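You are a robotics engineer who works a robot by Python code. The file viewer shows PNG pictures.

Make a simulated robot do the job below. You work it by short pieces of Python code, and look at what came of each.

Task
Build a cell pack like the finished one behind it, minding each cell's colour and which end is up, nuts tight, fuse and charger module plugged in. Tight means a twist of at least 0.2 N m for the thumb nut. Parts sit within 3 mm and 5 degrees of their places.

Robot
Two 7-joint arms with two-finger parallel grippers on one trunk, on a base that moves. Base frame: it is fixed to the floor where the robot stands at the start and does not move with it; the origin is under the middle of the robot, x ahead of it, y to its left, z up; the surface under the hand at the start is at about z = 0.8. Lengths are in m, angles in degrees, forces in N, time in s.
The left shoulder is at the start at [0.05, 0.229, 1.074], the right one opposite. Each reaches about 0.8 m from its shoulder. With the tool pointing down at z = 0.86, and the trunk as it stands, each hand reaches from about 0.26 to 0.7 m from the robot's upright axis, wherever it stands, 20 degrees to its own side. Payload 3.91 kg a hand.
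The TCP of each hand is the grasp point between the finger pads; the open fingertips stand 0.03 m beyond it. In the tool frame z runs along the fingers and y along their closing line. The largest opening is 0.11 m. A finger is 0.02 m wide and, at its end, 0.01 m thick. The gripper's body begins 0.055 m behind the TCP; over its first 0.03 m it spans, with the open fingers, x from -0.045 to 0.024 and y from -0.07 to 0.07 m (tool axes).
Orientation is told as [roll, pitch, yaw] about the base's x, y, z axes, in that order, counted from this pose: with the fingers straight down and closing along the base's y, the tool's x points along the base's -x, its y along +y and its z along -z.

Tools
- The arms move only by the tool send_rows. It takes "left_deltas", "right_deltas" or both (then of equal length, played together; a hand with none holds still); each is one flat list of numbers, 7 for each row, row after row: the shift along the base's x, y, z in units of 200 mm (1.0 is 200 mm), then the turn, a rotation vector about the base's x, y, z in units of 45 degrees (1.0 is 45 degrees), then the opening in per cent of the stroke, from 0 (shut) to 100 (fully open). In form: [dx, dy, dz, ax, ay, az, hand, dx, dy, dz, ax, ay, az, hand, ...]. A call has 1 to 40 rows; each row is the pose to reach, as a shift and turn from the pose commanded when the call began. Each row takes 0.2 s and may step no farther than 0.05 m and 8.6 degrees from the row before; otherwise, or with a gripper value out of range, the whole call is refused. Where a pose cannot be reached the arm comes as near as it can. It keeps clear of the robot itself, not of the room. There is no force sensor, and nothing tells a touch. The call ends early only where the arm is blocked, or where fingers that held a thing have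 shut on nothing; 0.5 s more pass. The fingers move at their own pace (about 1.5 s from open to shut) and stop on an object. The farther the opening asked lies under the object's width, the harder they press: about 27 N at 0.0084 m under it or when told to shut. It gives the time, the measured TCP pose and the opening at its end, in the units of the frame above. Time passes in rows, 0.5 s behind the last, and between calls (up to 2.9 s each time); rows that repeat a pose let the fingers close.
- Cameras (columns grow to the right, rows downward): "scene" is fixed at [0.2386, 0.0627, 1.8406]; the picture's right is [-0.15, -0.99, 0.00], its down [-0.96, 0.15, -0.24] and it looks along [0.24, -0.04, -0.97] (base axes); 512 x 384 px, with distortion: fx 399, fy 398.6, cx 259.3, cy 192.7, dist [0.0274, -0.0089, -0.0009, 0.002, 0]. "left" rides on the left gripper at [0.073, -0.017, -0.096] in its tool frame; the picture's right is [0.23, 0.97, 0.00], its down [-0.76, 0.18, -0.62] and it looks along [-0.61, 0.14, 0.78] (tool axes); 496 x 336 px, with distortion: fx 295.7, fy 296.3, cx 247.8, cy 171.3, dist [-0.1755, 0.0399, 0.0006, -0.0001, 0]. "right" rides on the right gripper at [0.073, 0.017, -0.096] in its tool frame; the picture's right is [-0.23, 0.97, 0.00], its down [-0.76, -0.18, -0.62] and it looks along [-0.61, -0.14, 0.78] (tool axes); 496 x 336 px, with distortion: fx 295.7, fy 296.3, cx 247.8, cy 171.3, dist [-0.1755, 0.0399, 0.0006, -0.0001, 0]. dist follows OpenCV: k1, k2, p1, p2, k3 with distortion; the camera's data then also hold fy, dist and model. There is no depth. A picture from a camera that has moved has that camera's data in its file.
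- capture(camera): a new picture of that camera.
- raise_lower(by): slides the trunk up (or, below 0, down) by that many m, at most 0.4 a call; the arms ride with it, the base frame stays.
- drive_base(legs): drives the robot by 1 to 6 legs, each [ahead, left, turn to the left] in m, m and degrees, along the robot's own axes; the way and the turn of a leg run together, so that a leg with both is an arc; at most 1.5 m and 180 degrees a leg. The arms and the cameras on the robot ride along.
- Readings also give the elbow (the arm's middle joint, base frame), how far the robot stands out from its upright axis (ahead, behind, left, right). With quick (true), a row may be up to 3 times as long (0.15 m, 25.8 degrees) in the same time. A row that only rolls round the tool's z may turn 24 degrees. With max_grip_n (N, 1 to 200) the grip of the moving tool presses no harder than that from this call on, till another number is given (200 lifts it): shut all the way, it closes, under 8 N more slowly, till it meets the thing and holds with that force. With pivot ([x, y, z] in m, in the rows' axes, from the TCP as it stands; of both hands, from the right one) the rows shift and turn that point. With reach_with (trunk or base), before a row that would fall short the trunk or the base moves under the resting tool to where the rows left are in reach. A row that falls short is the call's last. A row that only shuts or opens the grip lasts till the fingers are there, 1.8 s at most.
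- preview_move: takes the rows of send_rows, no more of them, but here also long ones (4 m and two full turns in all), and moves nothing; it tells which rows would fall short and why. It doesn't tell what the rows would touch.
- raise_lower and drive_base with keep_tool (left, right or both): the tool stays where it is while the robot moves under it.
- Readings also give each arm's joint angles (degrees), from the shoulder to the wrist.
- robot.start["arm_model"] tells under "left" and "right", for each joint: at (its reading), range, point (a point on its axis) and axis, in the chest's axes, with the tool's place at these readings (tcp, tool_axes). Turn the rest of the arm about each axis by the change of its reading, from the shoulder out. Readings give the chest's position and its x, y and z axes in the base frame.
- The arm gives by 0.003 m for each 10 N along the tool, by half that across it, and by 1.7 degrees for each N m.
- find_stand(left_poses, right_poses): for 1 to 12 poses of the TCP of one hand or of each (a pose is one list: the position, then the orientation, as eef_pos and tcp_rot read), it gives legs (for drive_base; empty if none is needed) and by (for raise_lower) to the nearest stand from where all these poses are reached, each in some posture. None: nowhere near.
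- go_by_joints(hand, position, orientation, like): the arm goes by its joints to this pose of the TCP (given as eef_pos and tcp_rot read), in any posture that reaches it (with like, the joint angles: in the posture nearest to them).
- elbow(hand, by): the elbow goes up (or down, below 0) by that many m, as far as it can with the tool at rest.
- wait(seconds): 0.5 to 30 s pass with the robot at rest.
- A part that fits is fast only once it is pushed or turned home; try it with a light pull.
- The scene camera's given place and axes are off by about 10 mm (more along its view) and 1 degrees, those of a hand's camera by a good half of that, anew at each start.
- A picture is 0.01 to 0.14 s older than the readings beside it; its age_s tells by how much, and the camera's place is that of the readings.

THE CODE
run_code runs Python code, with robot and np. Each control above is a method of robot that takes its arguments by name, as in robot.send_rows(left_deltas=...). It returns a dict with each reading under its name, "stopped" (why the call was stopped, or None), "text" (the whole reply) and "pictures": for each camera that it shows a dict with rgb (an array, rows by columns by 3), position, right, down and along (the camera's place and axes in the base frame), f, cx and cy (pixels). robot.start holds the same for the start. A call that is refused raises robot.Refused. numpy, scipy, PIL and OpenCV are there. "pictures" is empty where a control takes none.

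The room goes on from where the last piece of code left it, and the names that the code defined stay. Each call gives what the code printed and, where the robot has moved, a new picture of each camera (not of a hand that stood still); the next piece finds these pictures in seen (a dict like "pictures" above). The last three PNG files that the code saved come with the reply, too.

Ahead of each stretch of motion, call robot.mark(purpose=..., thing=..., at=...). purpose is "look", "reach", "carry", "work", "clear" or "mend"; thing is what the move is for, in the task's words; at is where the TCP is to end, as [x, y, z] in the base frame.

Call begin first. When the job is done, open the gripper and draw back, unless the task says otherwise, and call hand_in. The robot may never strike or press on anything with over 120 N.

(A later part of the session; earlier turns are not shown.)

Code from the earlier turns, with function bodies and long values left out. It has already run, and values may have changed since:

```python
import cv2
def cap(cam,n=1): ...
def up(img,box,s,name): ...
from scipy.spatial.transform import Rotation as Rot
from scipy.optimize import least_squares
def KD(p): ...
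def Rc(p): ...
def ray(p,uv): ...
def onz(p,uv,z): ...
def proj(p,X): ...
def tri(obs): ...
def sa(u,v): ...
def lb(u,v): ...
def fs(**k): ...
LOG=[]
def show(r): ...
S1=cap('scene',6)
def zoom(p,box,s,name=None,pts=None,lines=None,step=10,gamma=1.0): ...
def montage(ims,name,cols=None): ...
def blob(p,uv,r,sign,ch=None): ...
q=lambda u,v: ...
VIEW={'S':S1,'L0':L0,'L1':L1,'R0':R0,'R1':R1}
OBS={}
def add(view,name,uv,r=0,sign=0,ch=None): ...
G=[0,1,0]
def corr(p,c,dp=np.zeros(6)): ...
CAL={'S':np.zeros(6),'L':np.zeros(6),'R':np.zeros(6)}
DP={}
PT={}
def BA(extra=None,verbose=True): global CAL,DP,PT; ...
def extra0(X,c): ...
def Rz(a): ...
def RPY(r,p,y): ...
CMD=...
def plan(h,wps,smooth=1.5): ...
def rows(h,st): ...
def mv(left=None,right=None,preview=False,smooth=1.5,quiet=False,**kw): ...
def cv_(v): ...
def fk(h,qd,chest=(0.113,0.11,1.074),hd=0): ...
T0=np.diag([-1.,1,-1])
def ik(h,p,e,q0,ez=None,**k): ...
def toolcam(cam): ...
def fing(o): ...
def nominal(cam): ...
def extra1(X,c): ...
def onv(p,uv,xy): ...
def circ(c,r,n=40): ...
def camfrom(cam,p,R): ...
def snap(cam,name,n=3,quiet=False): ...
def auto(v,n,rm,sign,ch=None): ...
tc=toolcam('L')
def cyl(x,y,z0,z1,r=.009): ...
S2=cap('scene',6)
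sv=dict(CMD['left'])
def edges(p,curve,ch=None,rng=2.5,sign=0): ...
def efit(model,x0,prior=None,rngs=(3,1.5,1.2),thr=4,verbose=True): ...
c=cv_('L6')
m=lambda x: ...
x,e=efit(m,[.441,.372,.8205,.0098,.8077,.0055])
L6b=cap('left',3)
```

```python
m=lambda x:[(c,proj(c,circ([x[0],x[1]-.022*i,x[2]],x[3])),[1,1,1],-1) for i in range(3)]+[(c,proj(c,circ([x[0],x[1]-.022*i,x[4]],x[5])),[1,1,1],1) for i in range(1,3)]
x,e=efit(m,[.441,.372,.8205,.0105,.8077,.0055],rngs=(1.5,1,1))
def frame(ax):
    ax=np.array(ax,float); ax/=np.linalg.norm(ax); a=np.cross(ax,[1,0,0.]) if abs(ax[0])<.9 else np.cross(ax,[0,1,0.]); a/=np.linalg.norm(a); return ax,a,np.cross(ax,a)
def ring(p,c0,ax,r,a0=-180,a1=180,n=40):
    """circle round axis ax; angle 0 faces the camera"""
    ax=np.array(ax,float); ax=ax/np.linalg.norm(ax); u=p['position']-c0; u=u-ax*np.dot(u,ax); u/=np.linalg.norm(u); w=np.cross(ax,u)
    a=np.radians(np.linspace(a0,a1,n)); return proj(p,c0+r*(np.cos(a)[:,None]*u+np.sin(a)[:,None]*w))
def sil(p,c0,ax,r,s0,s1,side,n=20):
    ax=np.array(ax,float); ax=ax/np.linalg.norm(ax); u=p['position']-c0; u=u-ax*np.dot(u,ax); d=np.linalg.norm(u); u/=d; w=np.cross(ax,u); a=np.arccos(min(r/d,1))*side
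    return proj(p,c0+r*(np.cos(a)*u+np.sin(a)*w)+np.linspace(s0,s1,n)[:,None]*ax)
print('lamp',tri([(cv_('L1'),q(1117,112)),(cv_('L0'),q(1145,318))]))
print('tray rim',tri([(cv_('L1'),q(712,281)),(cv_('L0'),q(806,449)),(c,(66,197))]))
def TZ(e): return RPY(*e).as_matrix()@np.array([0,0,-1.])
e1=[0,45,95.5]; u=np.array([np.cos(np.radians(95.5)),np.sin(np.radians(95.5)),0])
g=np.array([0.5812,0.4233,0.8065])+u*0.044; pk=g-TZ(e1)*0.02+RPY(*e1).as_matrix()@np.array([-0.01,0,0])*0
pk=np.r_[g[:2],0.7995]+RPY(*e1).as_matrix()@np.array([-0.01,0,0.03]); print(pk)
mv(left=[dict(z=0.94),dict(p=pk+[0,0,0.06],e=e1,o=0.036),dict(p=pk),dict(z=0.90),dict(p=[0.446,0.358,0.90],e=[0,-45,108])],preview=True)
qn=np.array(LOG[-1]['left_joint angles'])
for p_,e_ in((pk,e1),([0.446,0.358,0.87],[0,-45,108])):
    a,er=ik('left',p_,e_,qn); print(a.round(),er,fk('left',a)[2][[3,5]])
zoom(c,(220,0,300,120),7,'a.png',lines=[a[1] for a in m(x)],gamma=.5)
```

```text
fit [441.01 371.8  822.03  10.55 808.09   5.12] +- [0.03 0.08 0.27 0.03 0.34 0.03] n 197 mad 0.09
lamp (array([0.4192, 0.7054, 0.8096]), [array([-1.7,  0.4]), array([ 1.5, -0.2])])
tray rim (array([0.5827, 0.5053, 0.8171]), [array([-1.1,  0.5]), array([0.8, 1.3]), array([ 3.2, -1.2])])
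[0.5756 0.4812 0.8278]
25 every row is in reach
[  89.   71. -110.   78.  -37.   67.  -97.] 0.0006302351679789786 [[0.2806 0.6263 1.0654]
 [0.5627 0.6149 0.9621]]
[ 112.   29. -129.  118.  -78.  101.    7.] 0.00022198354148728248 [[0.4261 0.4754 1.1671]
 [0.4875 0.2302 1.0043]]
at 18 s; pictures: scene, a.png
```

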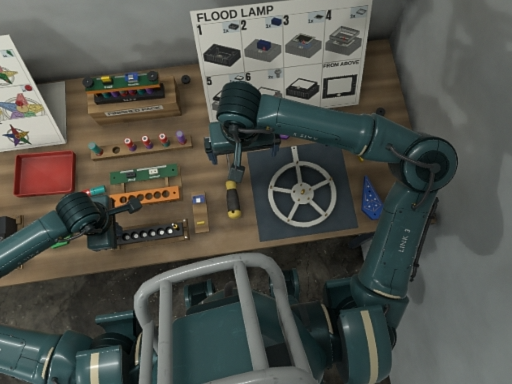

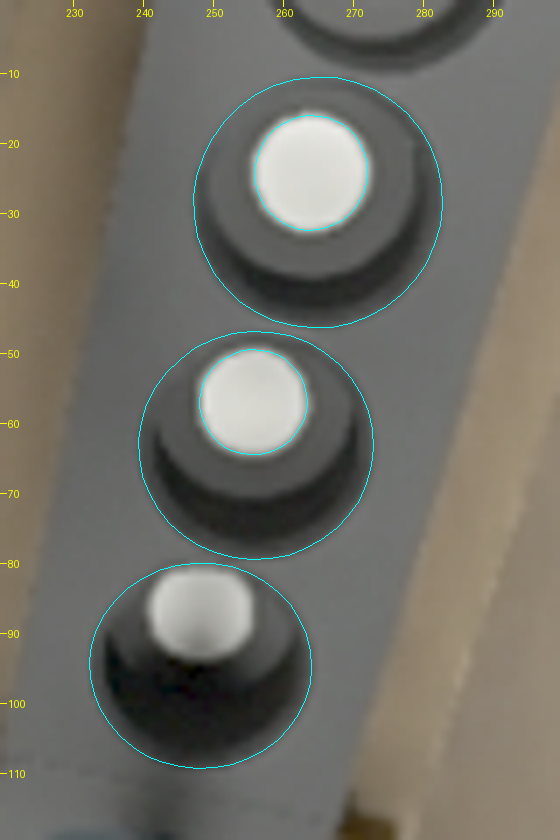

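```python
lp=tri([(cv_('L1'),q(1028,310)),(cv_('L0'),q(1063,478))]); print('lamp',lp); assert lp[0][2]<0.88
robot.mark(purpose='mend',thing='dropped teal cell',at=[float(v) for v in pk])
mv(left=[dict(z=0.94,v=0.025),dict(p=[0.50,0.40,0.945],e=[0,15,92],o=0.025),dict(p=pk+[0,0,0.04],e=e1,o=0.036)],max_grip_n=200)
snap('left','L7'); c7=cv_('L7')
def cellm(x,p):
    c0=np.array(x[:3]); ax=np.array([np.cos(x[3]),np.sin(x[3]),0]); return [sil(p,c0,ax,.0092,.003,.06,s) for s in(-1,1)]+[ring(p,c0,ax,.0092,-80,80),ring(p,c0+ax*.065,ax,.0092,-80,80)]
x0=[0.5812,0.4233,0.806,np.radians(95.5)]
zoom(c7,(130,20,380,240),4.5,'a.png',lines=cellm(x0,c7),pts=proj(c7,list(PT.values())),gamma=.7)
```

```text
lamp (array([0.5377, 0.6879, 0.85  ]), [array([-1.5,  0.4]), array([ 1.2, -0.2])])
left 9 rows t 20.3 cmd [0.5756 0.4812 0.8678] err mm [ 1.  -0.9 -1.1] rot [-0.3, 45.1, 95.5] open 0.0357 q [101.1, 72.2, -118.4, 80.7, -35.9, 69.3, -94.1] trunk [-0.295, 0.208]
L7 cam-cmd [ 2.   2.4 -0.7] tcp-cmd [ 1.  -0.9 -1.1] rot [-0.15 -0.35  0.12] [-0.08 -0.22  0.21]
at 20 s; pictures: scene, left, a.png
```

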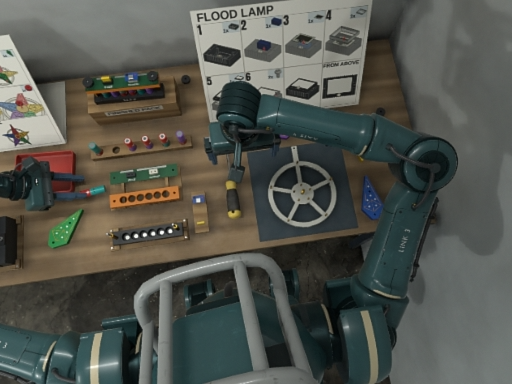

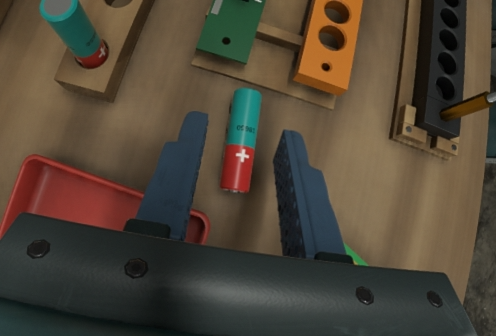

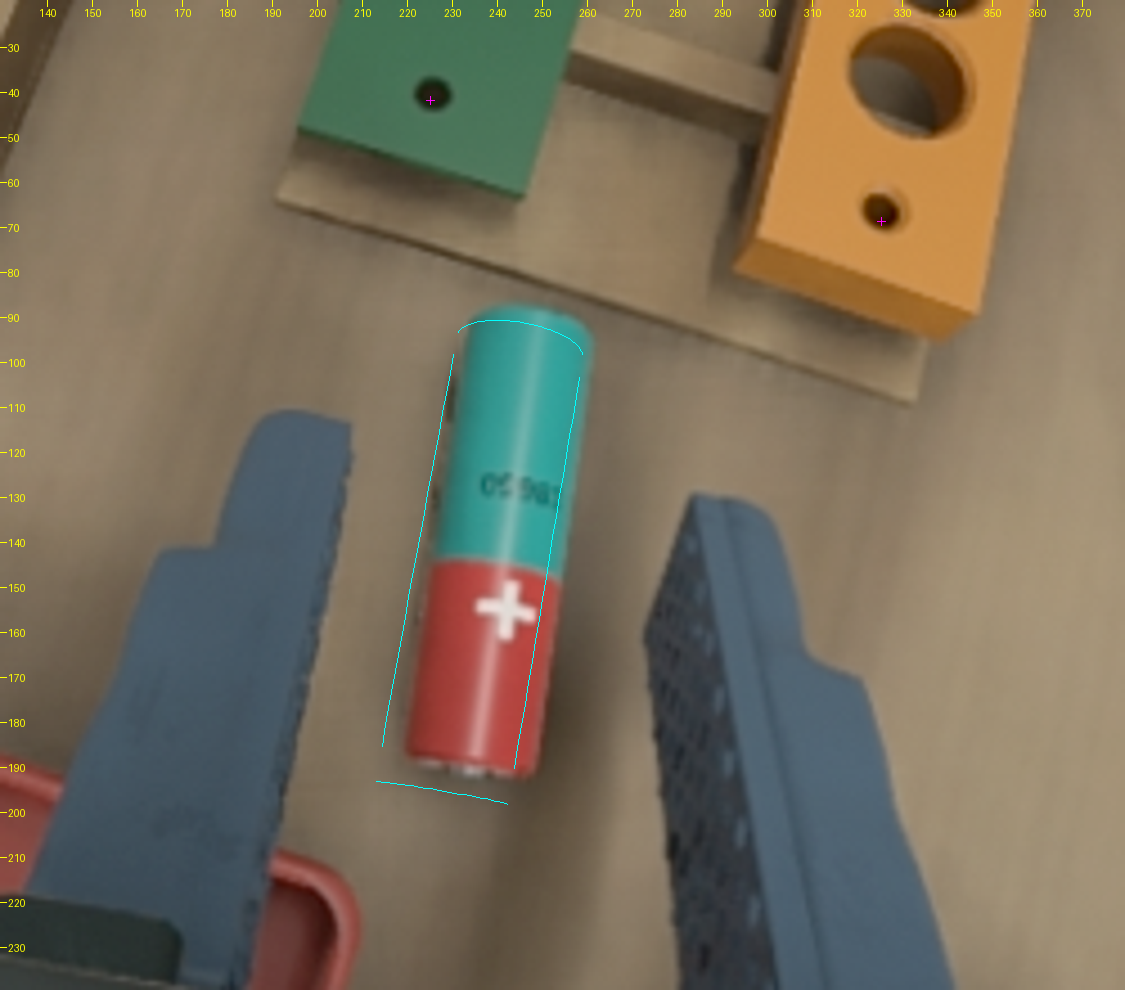

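```python
auto('L7','pcbL',.005,-1,G); auto('L7','orL',.005,-1)
add('L7','pcbc1',(195.5,47.8)); add('L7','pcbc2',(245.8,62.5)); add('L6','pcbc1',(9.0,90.5)); add('L6','pcbc2',(48.5,96.7)); add('L2','pcbc1',(282.3,84.5)); add('L2','pcbc2',(316.5,92.5))
add('L7','orc1',(298,72)); add('L7','orc2',(347,89)); add('L6','orc1',(81.7,110)); add('L6','orc2',(127.5,117.8)); add('L2','orc1',(350,104.8)); add('L2','orc2',(381,113))
add('L7','plus',(242.3,155.2),8.5,1,G); add('L6','plus',(72.6,163.2),6,1,G)
add('L7','screw4',(408.5,130)); 
del OBS[('L7','screw4')]
def calp():
    for v in list(DP)[-4:]: print(v,np.round(DP[v]*np.r_[[1000]*3,[57.3]*3],2))
    print('L',np.round(CAL['L']*np.r_[[1000]*3,[57.3]*3],2),'R',np.round(CAL['R']*np.r_[[1000]*3,[57.3]*3],2))
BA(extra1,False); calp()
for n in('slot1','slot3','cell2','orL','pcbL','plus','pcbc1','pcbc2','orc1','orc2'): print(n,PT[n])
c7=cv_('L7'); c6=cv_('L6')
def cm(x):
    c0=np.array(x[:3]); ax=np.array([np.cos(x[3]),np.sin(x[3]),0]); o=[]
    for p in(c7,c6):
        for s in(-1,1): o+=[(p,sil(p,c0,ax,x[4],.004,.036,s),[-1,.5,.5],0),(p,sil(p,c0,ax,x[4],.042,.061,s),[1,-1,0],0)]
        o+=[(p,ring(p,c0+ax*x[5],ax,x[4],-60,60),[1,-1,0],0)]
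    o+=[(c7,ring(c7,c0,ax,x[4]-.0005,110,250),[-1,.5,.5],0)]
    return o
xc,e=efit(cm,[0.5797,0.4205,0.806,np.radians(97.3),.0092,.039],rngs=(4,2,1.5)); print(np.degrees(xc[3]))
M=cm(xc)
montage([zoom(c7,(200,75,280,205),7,lines=[a[1] for a in M if a[0] is c7]),zoom(c6,(30,85,110,205),7,lines=[a[1] for a in M if a[0] is c6])],'a.png')
```

```text
L7 pcbL px [ 0.69 -1.46] mm [-0.13 -1.17]
L7 orL px [ 0.14 -1.98] mm [ 0.18 -1.41]
L3 [-0.08  0.07 -0.12  0.03 -0.02 -0.08]
L4 [ 0.14  0.13 -0.16 -0.01  0.06  0.01]
L6 [ 0.53  0.1  -0.8  -0.02 -0.   -0.  ]
L7 [-0.16  0.98  0.5   0.03 -0.    0.01]
L [ 3.56 -2.82 -0.9   0.35 -0.36  0.13] R [-0.13 -2.49 -8.42 -0.36  0.17  0.03]
slot1 [0.4412 0.371  0.8081]
slot3 [0.4411 0.3275 0.8081]
cell2 [0.68   0.3835 0.8678]
orL [0.5378 0.3946 0.8235]
pcbL [0.6036 0.3944 0.815 ]
plus [0.5737 0.4641 0.8165]
pcbc1 [0.6204 0.4053 0.8147]
pcbc2 [0.5868 0.4051 0.8147]
orc1 [0.5547 0.4053 0.8248]
orc2 [0.5208 0.4051 0.8248]
fit [ 579.48  427.71  808.33 1693.72    8.75   30.67] +- [0.05 0.11 0.06 1.23 0.02 0.12] n 246 mad 0.15
97.04279674164837
at 20 s; pictures: a.png
```

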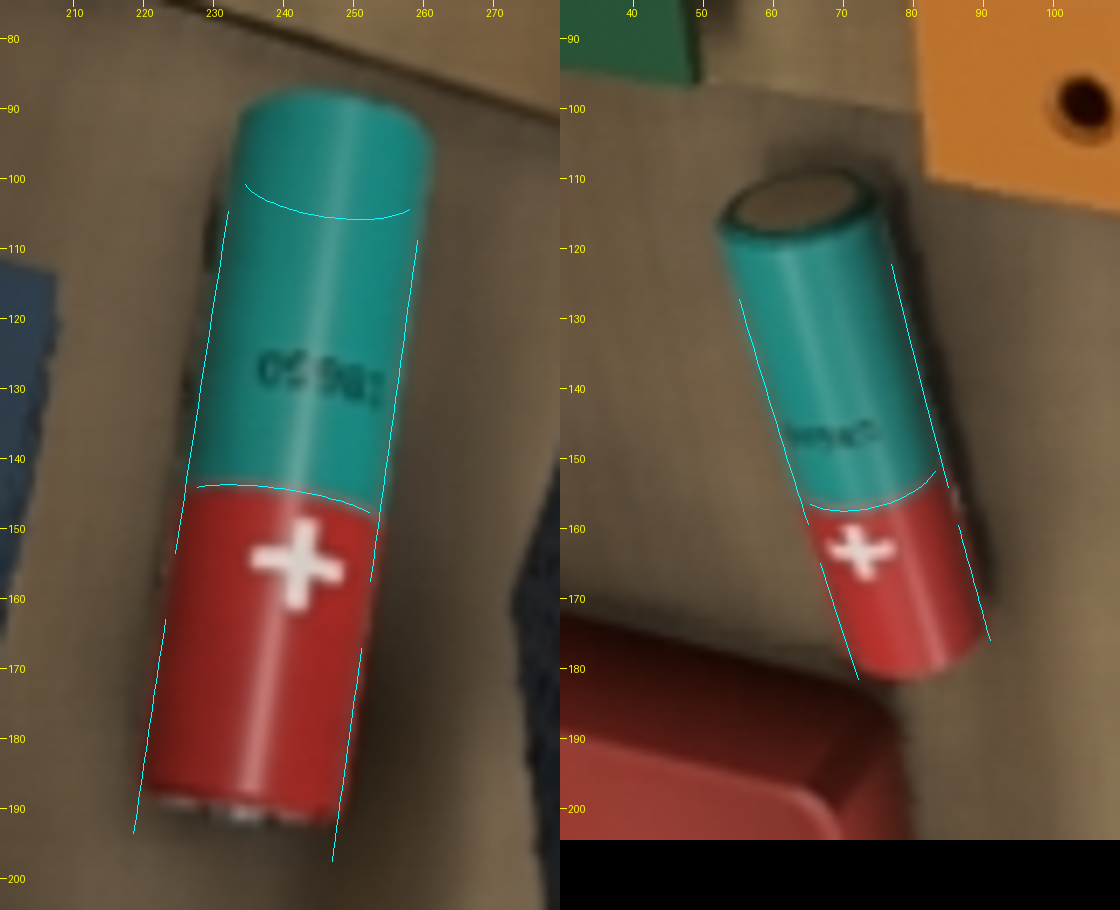

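```python
e1=[0,45,96.9]
pk=np.array([0.5751,0.4632,0.8017])+RPY(*e1).as_matrix()@np.array([-0.01,0,0.03])-[0.0008,0.0014,0]
mv(left=[dict(p=pk+[0,0,0.015],e=e1,v=0.02,o=0.031),dict(p=pk,v=0.01)])
snap('left','L8')
mv(left=[dict(o=0.0)],smooth=0.5)
snap('left','L9')
montage([zoom(VIEW[v],(160,0,330,230),3.6,gamma=.7,step=20) for v in('L8','L9')],'a.png')
```

```text
left 5 rows t 21.6 cmd [0.5726 0.4758 0.83  ] err mm [ 0.4  0.6 -1.5] rot [-0.2, 45.1, 96.3] open 0.0326 q [95.5, 71.6, -118.5, 81.0, -34.7, 64.2, -97.2] trunk [-0.295, 0.208]
L8 cam-cmd [-0.2 -0.2  0. ] tcp-cmd [ 0.4  0.6 -1.5] rot [-0.09 -0.2  -0.44] [-0.08 -0.15 -0.46]
left 1 rows t 22.4 cmd [0.5726 0.4758 0.83  ] err mm [ 0.1  0.6 -1.5] rot [-0.2, 45.2, 96.8] open 0.0168 q [95.6, 71.8, -118.5, 81.4, -34.8, 63.7, -96.8] trunk [-0.295, 0.208]
L9 cam-cmd [-0.5 -0.2  0. ] tcp-cmd [ 0.1  0.6 -1.5] rot [-0.09 -0.19  0.08] [-0.18 -0.16  0.04]
at 22 s; pictures: scene, left, a.png
```

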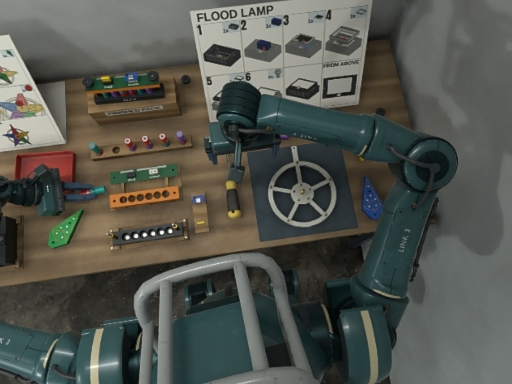

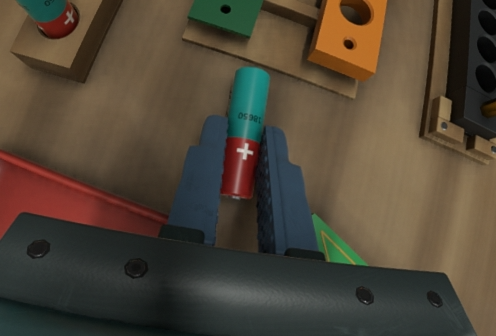

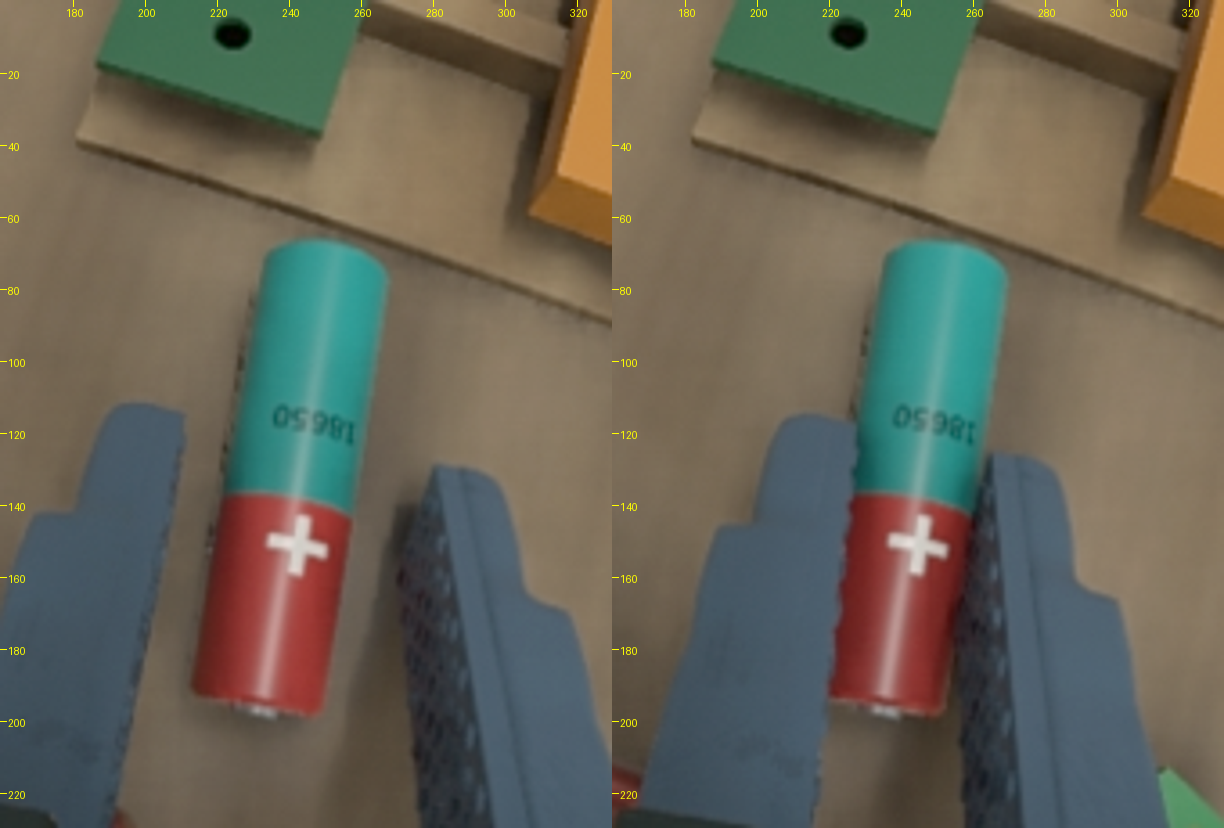

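```python
auto('L9','pcbL',.0042,-1,G); auto('L9','orL',.005,-1)
z9=lambda u,v:(160+(u-612+.5)/3.6-.5,(v+.5)/3.6-.5)
add('L9','pcbc1',z9(713,61)); add('L9','pcbc2',z9(936,131))
BA(extra1,False); calp()
def tview(v):
    o=dict(VIEW[v]); t=toolcam(v[0]); o.update({k:t[k] for k in('position','right','down','along')}); return o
def toolpose(v):
    c=cv_(v); t=toolcam(v[0]); R=Rc(c)@Rc(t).T; return c['position']-R@t['position'],R
p9,R9=toolpose('L9'); print(p9,Rot.from_matrix(R9@T0).as_euler('xyz',degrees=True))
c9=cv_('L9')
def cm9(x):
    c0=np.array(x[:3]); ax=np.array([np.cos(x[3]),np.sin(x[3]),0]); o=[]; p=c9; r=x[4]
    for s in(-1,1): o+=[(p,sil(p,c0,ax,r,-.035,-.012,s),[-1,.5,.5],0)]
    o+=[(p,sil(p,c0,ax,r,.003,.022,1 if sil(p,c0,ax,r,.003,.022,1)[0,0]>240 else -1),[1,-1,0],0),(p,ring(p,c0,ax,r,-50,50),[1,-1,0],0),(p,ring(p,c0-ax*x[5],ax,r,-60,60),[-1,.5,.5],0),(p,ring(p,c0+ax*x[6],ax,r,-60,60),[1,-1,0],0)]
    return o
x9,e=efit(cm9,[0.575,0.4582,0.8083,np.radians(96.9),.0089,.038,.025],prior=[1,1,.0001,1,1,1,1])
ax9=np.array([np.cos(x9[3]),np.sin(x9[3]),0])
bt=R9.T@(x9[:3]-ax9*x9[5]-p9); at_=R9.T@ax9; print('bottom in tool',bt,'axis',at_)
e2=[0,-44.9,108]; R2=RPY(*e2).as_matrix()@T0; print(R2@at_)
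hov=np.array([0.4411,0.3714,0.828])-R2@bt; print(hov)
robot.mark(purpose='carry',thing='teal cell, plus end up, into pocket 1',at=[float(v) for v in hov-[0,0,.019]])
mv(left=[dict(z=0.875,v=0.018),dict(p=[0.53,0.40,0.935],e=[0,0,102],v=.03),dict(p=hov+[0.015,-0.002,0.025],e=e2,v=.03),dict(p=hov+[0,0,0.012],v=.015),dict(p=hov,v=.01)],smooth=2)
snap('left','L10'); t10=tview('L10'); c10=cv_('L10')
SL=[np.array([0.4411,0.3714-.022*i,.822]) for i in range(6)]
zoom(t10,(170,0,330,220),4.5,'a.png',lines=[a[1] for a in cm9(x9)]+[(proj(c10,circ(s,.0105)),(255,255,0)) for s in SL[:4]],gamma=.6)
```

```text
L9 pcbL px [ 0.56 -2.19] mm [ 0.14 -1.41]
L9 orL px [ 0.49 -2.5 ] mm [ 0.02 -1.57]
L4 [ 0.1  -0.   -0.09 -0.02  0.06  0.02]
L6 [ 0.61  0.04 -0.81 -0.02  0.    0.  ]
L7 [-0.15  0.68  0.48  0.02  0.    0.01]
L9 [-0.09  0.92 -0.08  0.03 -0.01 -0.02]
L [ 3.6  -2.76 -1.02  0.35 -0.38  0.14] R [-0.13 -2.54 -8.45 -0.38  0.16  0.03]
[0.5724 0.4769 0.8295] [-0.2145 45.1064 96.7828]
fit [ 574.81  457.75  808.3  1698.15    8.81   36.12   27.11] +- [0.03 0.04 0.1  1.37 0.03 0.05 0.04] n 177 mad 0.09
bottom in tool [ 0.0241 -0.0002  0.0542] axis [-0.7058  0.0063 -0.7084]
[-0.006  -0.0021  1.    ]
[0.4474 0.3512 0.8834]
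left 20 rows t 26.7 cmd [0.4474 0.3512 0.8834] err mm [ 0.3 -0.1 -0.8] rot [0.3, -44.7, 107.7] open 0.0172 q [115.5, 26.6, -130.8, 117.8, -74.9, 99.6, 6.3] trunk [-0.295, 0.208]
L10 cam-cmd [ 1.1  0.2 -0.6] tcp-cmd [ 0.3 -0.1 -0.8] rot [-0.18  0.29 -0.25] [-0.26  0.14 -0.09]
at 27 s; pictures: scene, left, a.png
```

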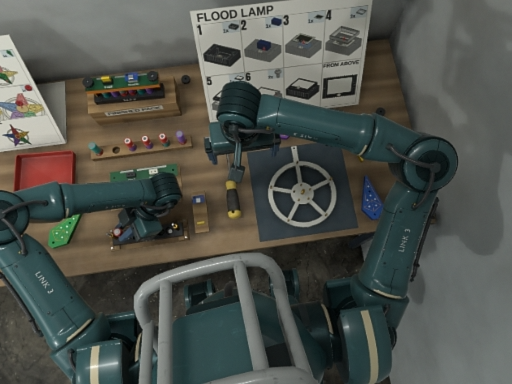

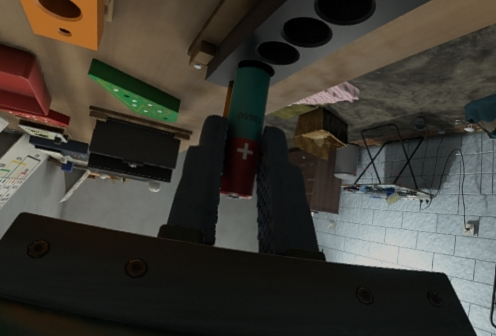

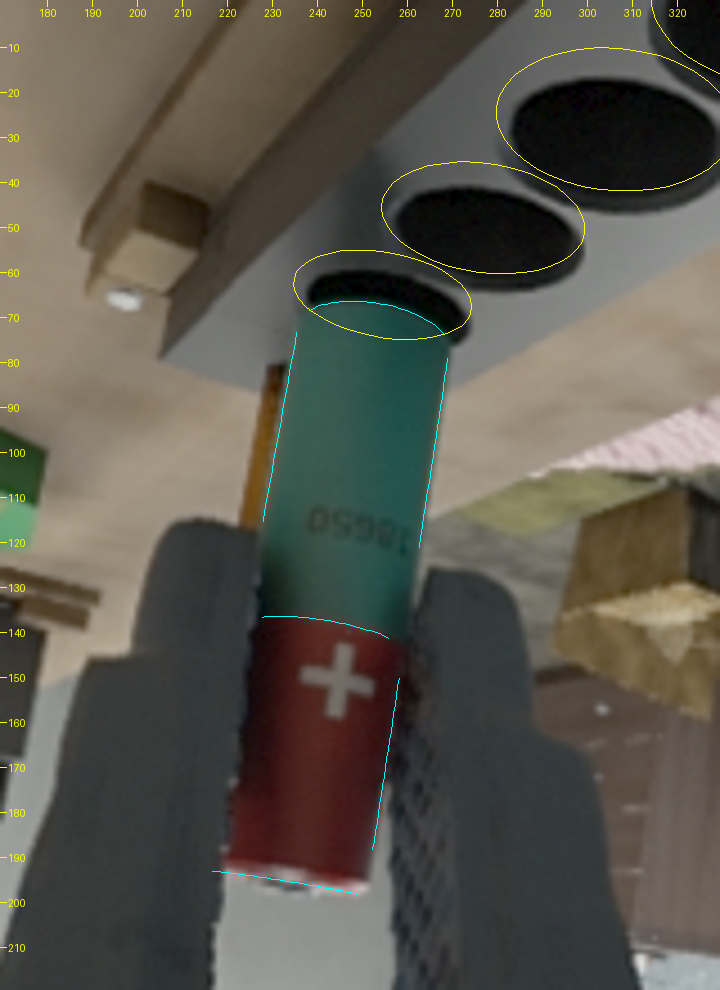

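```python
Z=np.array([0,0,1.])
def rm(x):
    o=[]
    for i in(1,2,3):
        c0=np.array([x[0],x[1]-.022*i,x[2]])
        o+=[(c10,ring(c10,c0,Z,.01055,110,250),[1,1,1],-1)]
        if i<3: o+=[(c10,ring(c10,c0-[0,0,x[4]],Z,x[3],-60,60),[1,1,1],-1)]
    o+=[(c10,ring(c10,np.array(x[:3])-[0,0,x[4]],Z,x[3],-50,50),[1,1,1],-1)]
    return [(a,b,ch,0) for a,b,ch,s in o]
xr,e=efit(rm,[.4411,.3714,.8238,.0105,0.0],prior=[1,1,1,.0003,.0003],rngs=(2,1.2,1),thr=3)
zoom(c10,(225,0,385,90),7,'a.png',lines=[a[1] for a in rm(xr)],gamma=.45)
zoom(c10,(225,0,385,90),7,'b.png',gamma=.45)
p10,R10=toolpose('L10'); print('bottom',p10+R10@bt,'axis',R10@at_)
print('screw4',PT['screw4'],proj(c10,PT['screw4']),blob(c10,(196.5,65.5),6,1,[0,0,1]))
```

```text
fit [439.84 373.03 823.36  10.23   0.21] +- [0.08 0.12 0.09 0.09 0.07] n 240 mad 0.12
bottom [0.4414 0.3713 0.8275] axis [-0.0027  0.0011  1.    ]
screw4 [0.4633 0.4105 0.8124] [[196.3112  62.7256]] [197.1261  66.5264]
at 27 s; pictures: a.png, b.png
```

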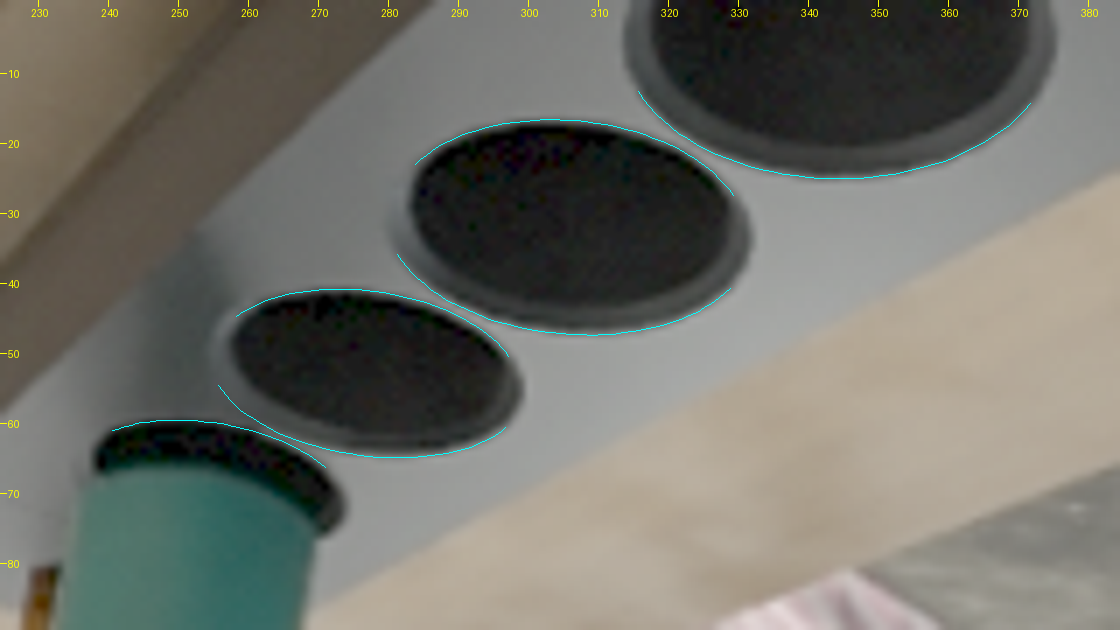

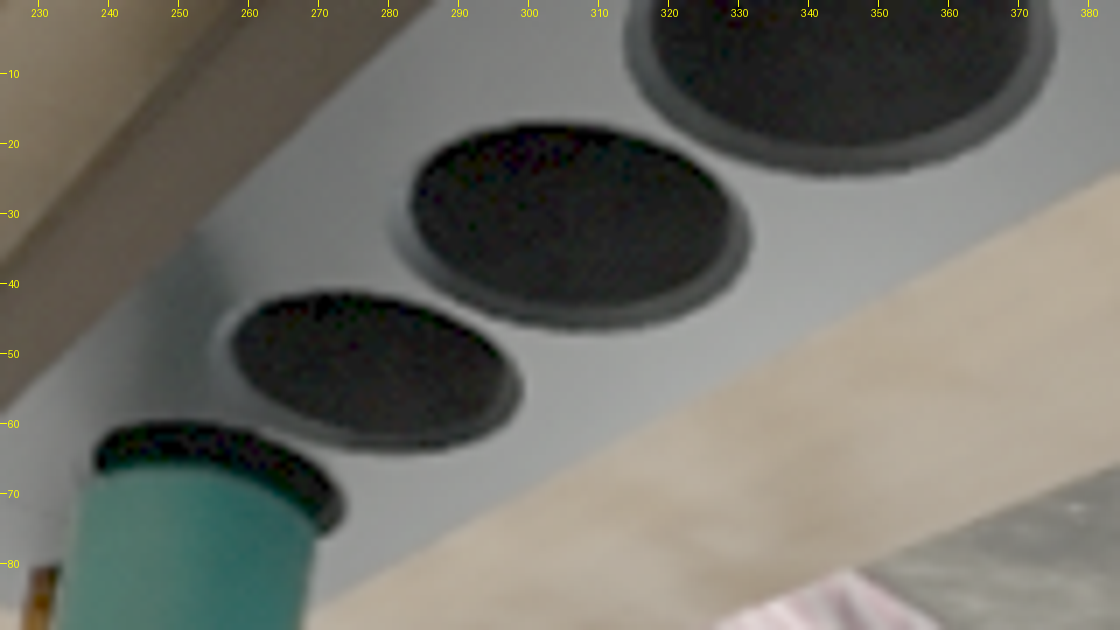

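```python
c6=cv_('L6'); c=c6
x6,e=efit(m,[.441,.3715,.8215,.0105,.8077,.0052],rngs=(1.5,1,1))
for i in range(3):
    OBS[('L6','rim%d'%(i+1))]=proj(c6,[x6[0],x6[1]-.022*i,x6[2]])[0]
    OBS[('L10','rim%d'%(i+1))]=proj(c10,[xr[0],xr[1]-.022*i,xr[2]-.0001])[0]
OBS[('L6','slot1')]=proj(c6,[x6[0],x6[1],x6[4]])[0]
add('L10','screw4',(197.1,66.5))
auto('L7','screw4',.003,1,[-1,0,1]); auto('L7','screw3',.003,1,[-1,0,1]); auto('L9','screw4',.003,1,[-1,0,1]); 
def extra2(X,c):
    r=list(extra1(X,c))
    for i in(1,2,3): r+=list((X['rim%d'%i]-X['slot%d'%i])[:2]/.0001)
    r+=[(X['rim1'][2]-X['rim2'][2])/.0001,(X['rim3'][2]-X['rim2'][2])/.0001]
    for i in range(1,6): r+=[(np.linalg.norm(X['slot%d'%i]-X['slot%d'%(i+1)])-.022)/.00005]
    return np.array(r)
BA(extra2,False); calp()
for n in('slot1','rim1','slot3','cell2','orL','pcbL','plus','screw4','screw3'): print(n,PT[n])
c7=cv_('L7'); c6=cv_('L6'); c9=cv_('L9'); c10=cv_('L10')
xc,e=efit(lambda x:cm(x)[:-1],xc,rngs=(2,1.5),prior=[1,.0001,1,1,1,1])
x9[2]=xc[2]; x9,e=efit(cm9,x9,prior=[1,1,.00002,1,1,1,1],rngs=(2,1.2))
p9,R9=toolpose('L9'); ax9=np.array([np.cos(x9[3]),np.sin(x9[3]),0]); bt=R9.T@(x9[:3]-ax9*x9[5]-p9); at_=R9.T@ax9
xr,e=efit(rm,np.r_[PT['rim1'],.0105,0],prior=[1,1,1,.0003,.0003],rngs=(2,1.2,1),thr=3)
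p10,R10=toolpose('L10'); print('bottom',p10+R10@bt,'axis',R10@at_)
```

```text
fit [441.14 371.57 821.98  10.55 808.     5.12] +- [0.03 0.08 0.27 0.03 0.34 0.03] n 197 mad 0.09
L7 screw4 px [ 0.75 -0.57] mm [-0.57 -0.64]
L7 screw3 px [ 0.76 -0.93] mm [-0.66 -0.97]
L9 screw4 px [ 1.16 -0.2 ] mm [-0.86 -0.46]
L6 [ 0.42  0.28 -0.6   0.    0.01  0.01]
L7 [-0.28  0.71  0.54  0.02 -0.01 -0.02]
L9 [-0.25  0.82 -0.2   0.02 -0.01 -0.  ]
L10 [ 0.68 -0.64 -0.66 -0.03 -0.02 -0.03]
L [ 3.59 -2.75 -1.38  0.33 -0.37  0.2 ] R [-0.18 -2.34 -8.54 -0.31  0.17  0.08]
slot1 [0.4409 0.3715 0.809 ]
rim1 [0.4409 0.3715 0.823 ]
slot3 [0.4409 0.3275 0.809 ]
cell2 [0.6798 0.3833 0.8683]
orL [0.5376 0.3945 0.8242]
pcbL [0.6034 0.3942 0.8156]
plus [0.5736 0.464  0.8171]
screw4 [0.463  0.4105 0.8134]
screw3 [0.4194 0.4106 0.8133]
fit [ 579.29  427.71  808.93 1692.27    8.74   30.56] +- [0.05 0.1  0.06 1.32 0.02 0.1 ] n 234 mad 0.13
fit [ 574.66  457.82  808.93 1698.07    8.78   36.01   27.05] +- [0.03 0.03 0.02 1.39 0.03 0.04 0.04] n 177 mad 0.09
fit [440.61 372.13 822.69  10.22   0.24] +- [0.08 0.12 0.09 0.09 0.07] n 240 mad 0.13
bottom [0.4424 0.3699 0.8271] axis [-0.0026  0.0017  1.    ]
at 27 s; pictures: none, as the robot has not moved
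```

```python
mv(left=[dict(d=[-0.0014,0.0017,-0.002],n=1),dict(d=[0,0,-0.006],v=0.004)],smooth=1)
snap('left','L11'); c10=cv_('L11')
xr,e=efit(rm,np.r_[PT['rim1'],.0102,0.0002]+[-.001,.001,.0005,0,0],prior=[1,1,1,.0001,.0001],rngs=(3,1.5,1),thr=3)
p11,R11=toolpose('L11'); print('bottom',p11+R11@bt,'axis',R11@at_)
t11=tview('L11')
zoom(t11,(170,0,380,220),4.5,'a.png',lines=[a[1] for a in cm9(x9)]+[(a[1],(255,255,0)) for a in rm(xr)],gamma=.6)
```

```text
left 4 rows t 27.8 cmd [0.446  0.3529 0.8754] err mm [ 0.2  0.8 -0.9] rot [0.3, -44.7, 107.6] open 0.0172 q [114.5, 26.8, -131.3, 117.9, -76.0, 98.8, 6.8] trunk [-0.295, 0.208]
L11 cam-cmd [ 1.7  1.4 -0.5] tcp-cmd [ 0.2  0.8 -0.9] rot [-0.42  0.18 -0.07] [-0.26  0.14 -0.19]
fit [439.99 373.56 823.67  10.22   0.2 ] +- [0.08 0.11 0.08 0.06 0.05] n 240 mad 0.13
bottom [0.4404 0.3728 0.8198] axis [-0.0032  0.0031  1.    ]
at 28 s; pictures: scene, left, a.png
```

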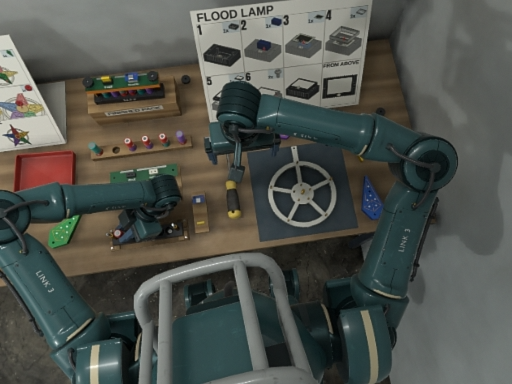

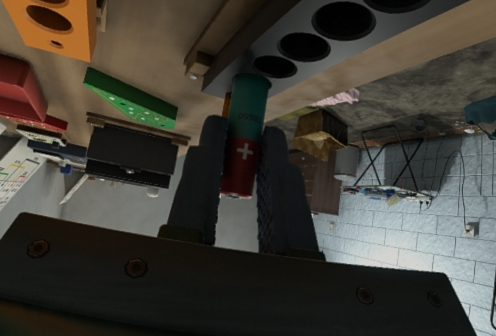

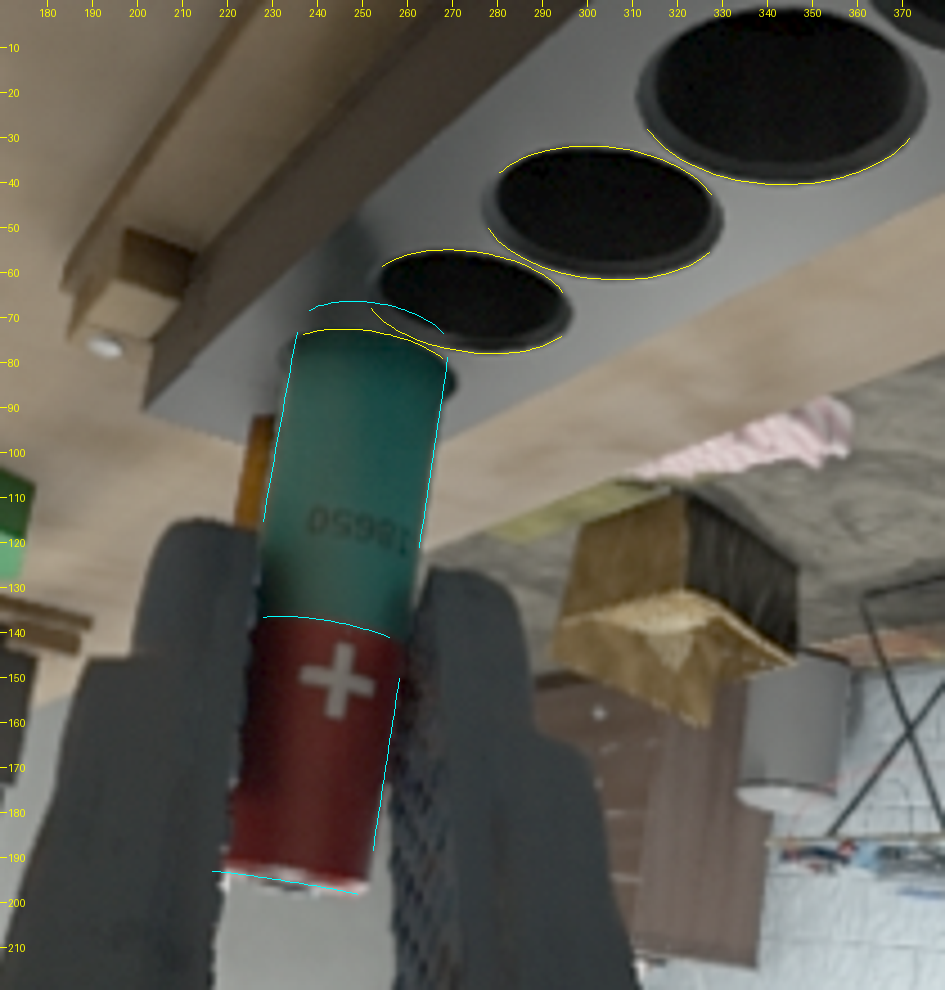

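```python
mv(left=[dict(d=[-0.0002,0.0003,-0.0115],v=0.006)],smooth=1)
snap('left','L12'); c10=cv_('L12')
xr,e=efit(rm,xr,prior=[1,1,1,.0001,.0001],rngs=(3,1.5,1),thr=3)
p11,R11=toolpose('L12'); print('bottom',p11+R11@bt,'axis',R11@at_)
t11=tview('L12')
zoom(t11,(170,0,380,220),4.5,'a.png',lines=[a[1] for a in cm9(x9)]+[(a[1],(255,255,0)) for a in rm(xr)],gamma=.6)
```

```text
left 3 rows t 28.7 cmd [0.4458 0.3532 0.8639] err mm [ 0.2 -0.5  2.8] rot [0.1, -45.1, 107.7] open 0.0172 q [113.0, 26.0, -131.8, 117.4, -77.0, 98.3, 7.5] trunk [-0.295, 0.208]
L12 cam-cmd [-0.3 -1.   0.6] tcp-cmd [ 0.2 -0.5  2.8] rot [ 0.15  0.18 -0.23] [ 0.17  0.13 -0.23]
fit [439.18 373.5  822.64  10.2    0.2 ] +- [0.08 0.13 0.08 0.07 0.04] n 240 mad 0.12
bottom [0.4397 0.3724 0.8099] axis [-0.0033 -0.0044  1.    ]
at 29 s; pictures: scene, left, a.png
```

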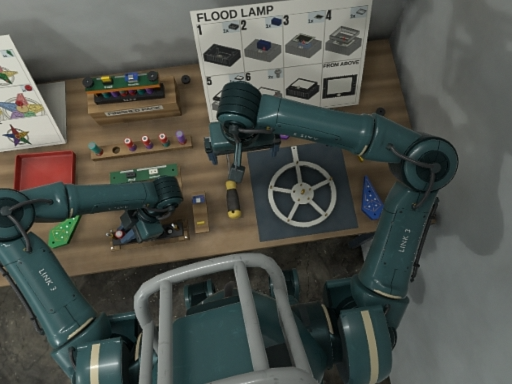

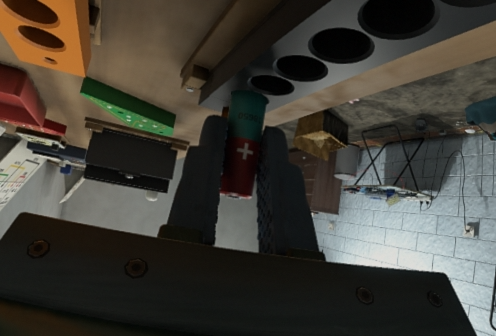

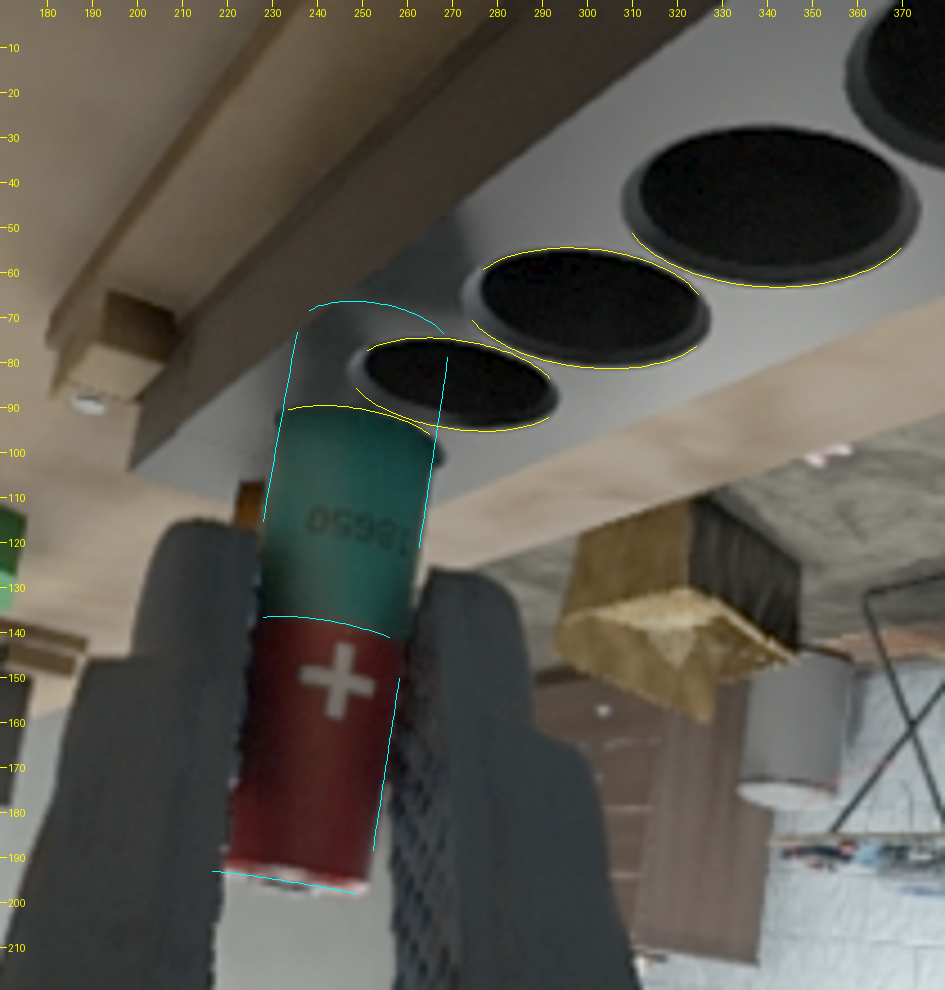

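```python
robot.mark(purpose='clear',thing='teal cell in pocket 1',at=[0.45,0.35,0.93])
mv(left=[dict(d=[0,0,0.002],o=0.032,n=2.5)],smooth=0.5)
CY={i:0.3835+0.045*(2-i) for i in range(1,7)}
OFF=np.array([0.0004,0.0005,0])
tg=np.array([0.6799,CY[3],0.869])-OFF
robot.mark(purpose='reach',thing='purple cell, plus end up',at=[float(v) for v in tg])
mv(left=[dict(z=0.925,v=0.025),dict(p=[0.55,0.345,0.95],e=[0,-22,99]),dict(p=tg+[-0.01,0,0.07],e=[0,0,90],o=0.034),dict(p=tg+[0,0,0.05],v=.025),dict(p=tg,v=.018)],smooth=2)
snap('left','L13')
for n in('cell3','cell4'): auto('L13',n,.0085,1,[0,0,1])
auto('L13','pcbL',.005,-1,G); auto('L13','orL',.005,-1)
```

```text
left 3 rows t 29.8 cmd [0.4458 0.3532 0.8659] err mm [-0.1  0.9 -1.3] rot [0.6, -44.7, 107.5] open 0.0318 q [113.1, 26.4, -131.8, 117.5, -77.0, 98.2, 7.1] trunk [-0.295, 0.208]
left 15 rows t 33.3 cmd [0.6795 0.338  0.869 ] err mm [-1.2 -1.  -2.2] rot [0.3, 0.1, 90.0] open 0.035 q [102.3, 32.7, -115.1, 72.3, -73.9, 76.2, -54.7] trunk [-0.295, 0.208]
L13 cam-cmd [-0.  -0.9 -0.1] tcp-cmd [-1.2 -1.  -2.2] rot [-0.19  0.25 -0.09] [-0.1  0.3 -0. ]
L13 cell3 px [-0.63  1.06] mm [0.14 0.62]
L13 cell4 px [-1.27 -1.48] mm [ 0.54 -0.4 ]
L13 pcbL px [-10.11  12.04] mm [ 2.51 13.47]
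L13 orL px [-0.2  -0.07] mm [ 0.22 -0.04]
at 33 s; pictures: scene, left
```

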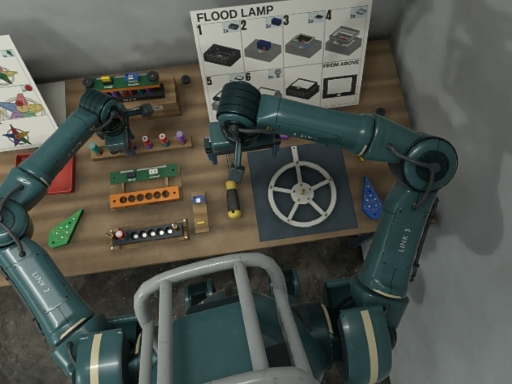

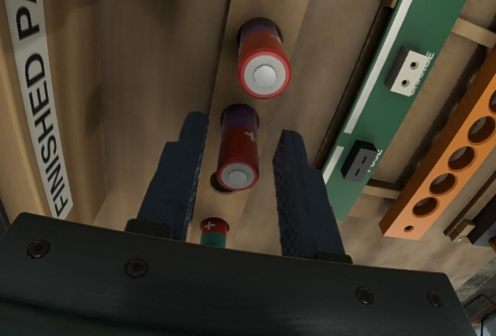

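```python
del OBS[('L13','pcbL')]
mv(left=[dict(o=0.0)],smooth=0.5); snap('left','L14',quiet=True)
robot.mark(purpose='carry',thing='purple cell, plus end up, into pocket 2',at=[0.4405,0.3495,0.874])
mv(left=[dict(z=0.895,v=0.014),dict(z=0.93,v=0.025)])
snap('left','L15')
def heldm(p,plus,col):
    def m(x):
        top=np.array([x[0],x[1],x[2]]); ax=np.array([x[3],x[4],1]); o=[]
        o+=[(p,ring(p,top,ax,x[5],-175,175),[0,1,1] if plus else ([1,0,0] if col=='t' else [0,1,0]),0)]
        o+=[(p,ring(p,top+ax*(0.027 if plus else 0.0365),ax,.009,-55,55),[1,-1,0] if col=='t' else [1,0,-1],0)]
        return o
    return m
ims=[]
for v in('L13','L14','L15'):
    t=tview(v); m_=heldm(t,True,'p'); xh,e=efit(m_,[-0.001,0,0.0005,0,0,.007],prior=[.003,.002,.003,.003,.003,.001],rngs=(3,2,1.2),thr=2)
    ims.append(zoom(t,(205,80,275,200),6,lines=[a[1] for a in m_(xh)]+[ring(t,xh[:3]+[0,0,.0635],Z,.009,-90,90)],gamma=.6))
montage(ims,'a.png')
```

```text
left 1 rows t 34.0 cmd [0.6795 0.338  0.869 ] err mm [-0.9 -1.1 -2.1] rot [0.2, 0.1, 90.0] open 0.0176 q [102.3, 32.7, -115.1, 72.3, -74.0, 76.1, -54.7] trunk [-0.295, 0.208]
left 5 rows t 35.4 cmd [0.6795 0.338  0.93  ] err mm [ 0.1  1.6 -0.9] rot [0.3, 0.1, 90.0] open 0.0175 q [107.5, 33.2, -112.6, 71.8, -71.8, 83.0, -55.5] trunk [-0.295, 0.208]
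L15 cam-cmd [ 1.3  1.8 -2.8] tcp-cmd [ 0.1  1.6 -0.9] rot [-0.24  0.18 -0.11] [-0.1  0.3 -0. ]
fit [-1.02 -1.36  0.9  -0.14 -1.69  6.95] +- [0.23 0.05 0.31 2.87 2.   0.04] n 80 mad 0.09
fit [-1.19  0.06  1.29 -1.17 -2.64  6.98] +- [0.24 0.05 0.31 2.88 2.09 0.04] n 80 mad 0.08
fit [-1.21  0.06  1.3  -1.04 -1.63  6.98] +- [0.23 0.05 0.31 2.88 2.06 0.04] n 80 mad 0.08
at 35 s; pictures: scene, left, a.png
```

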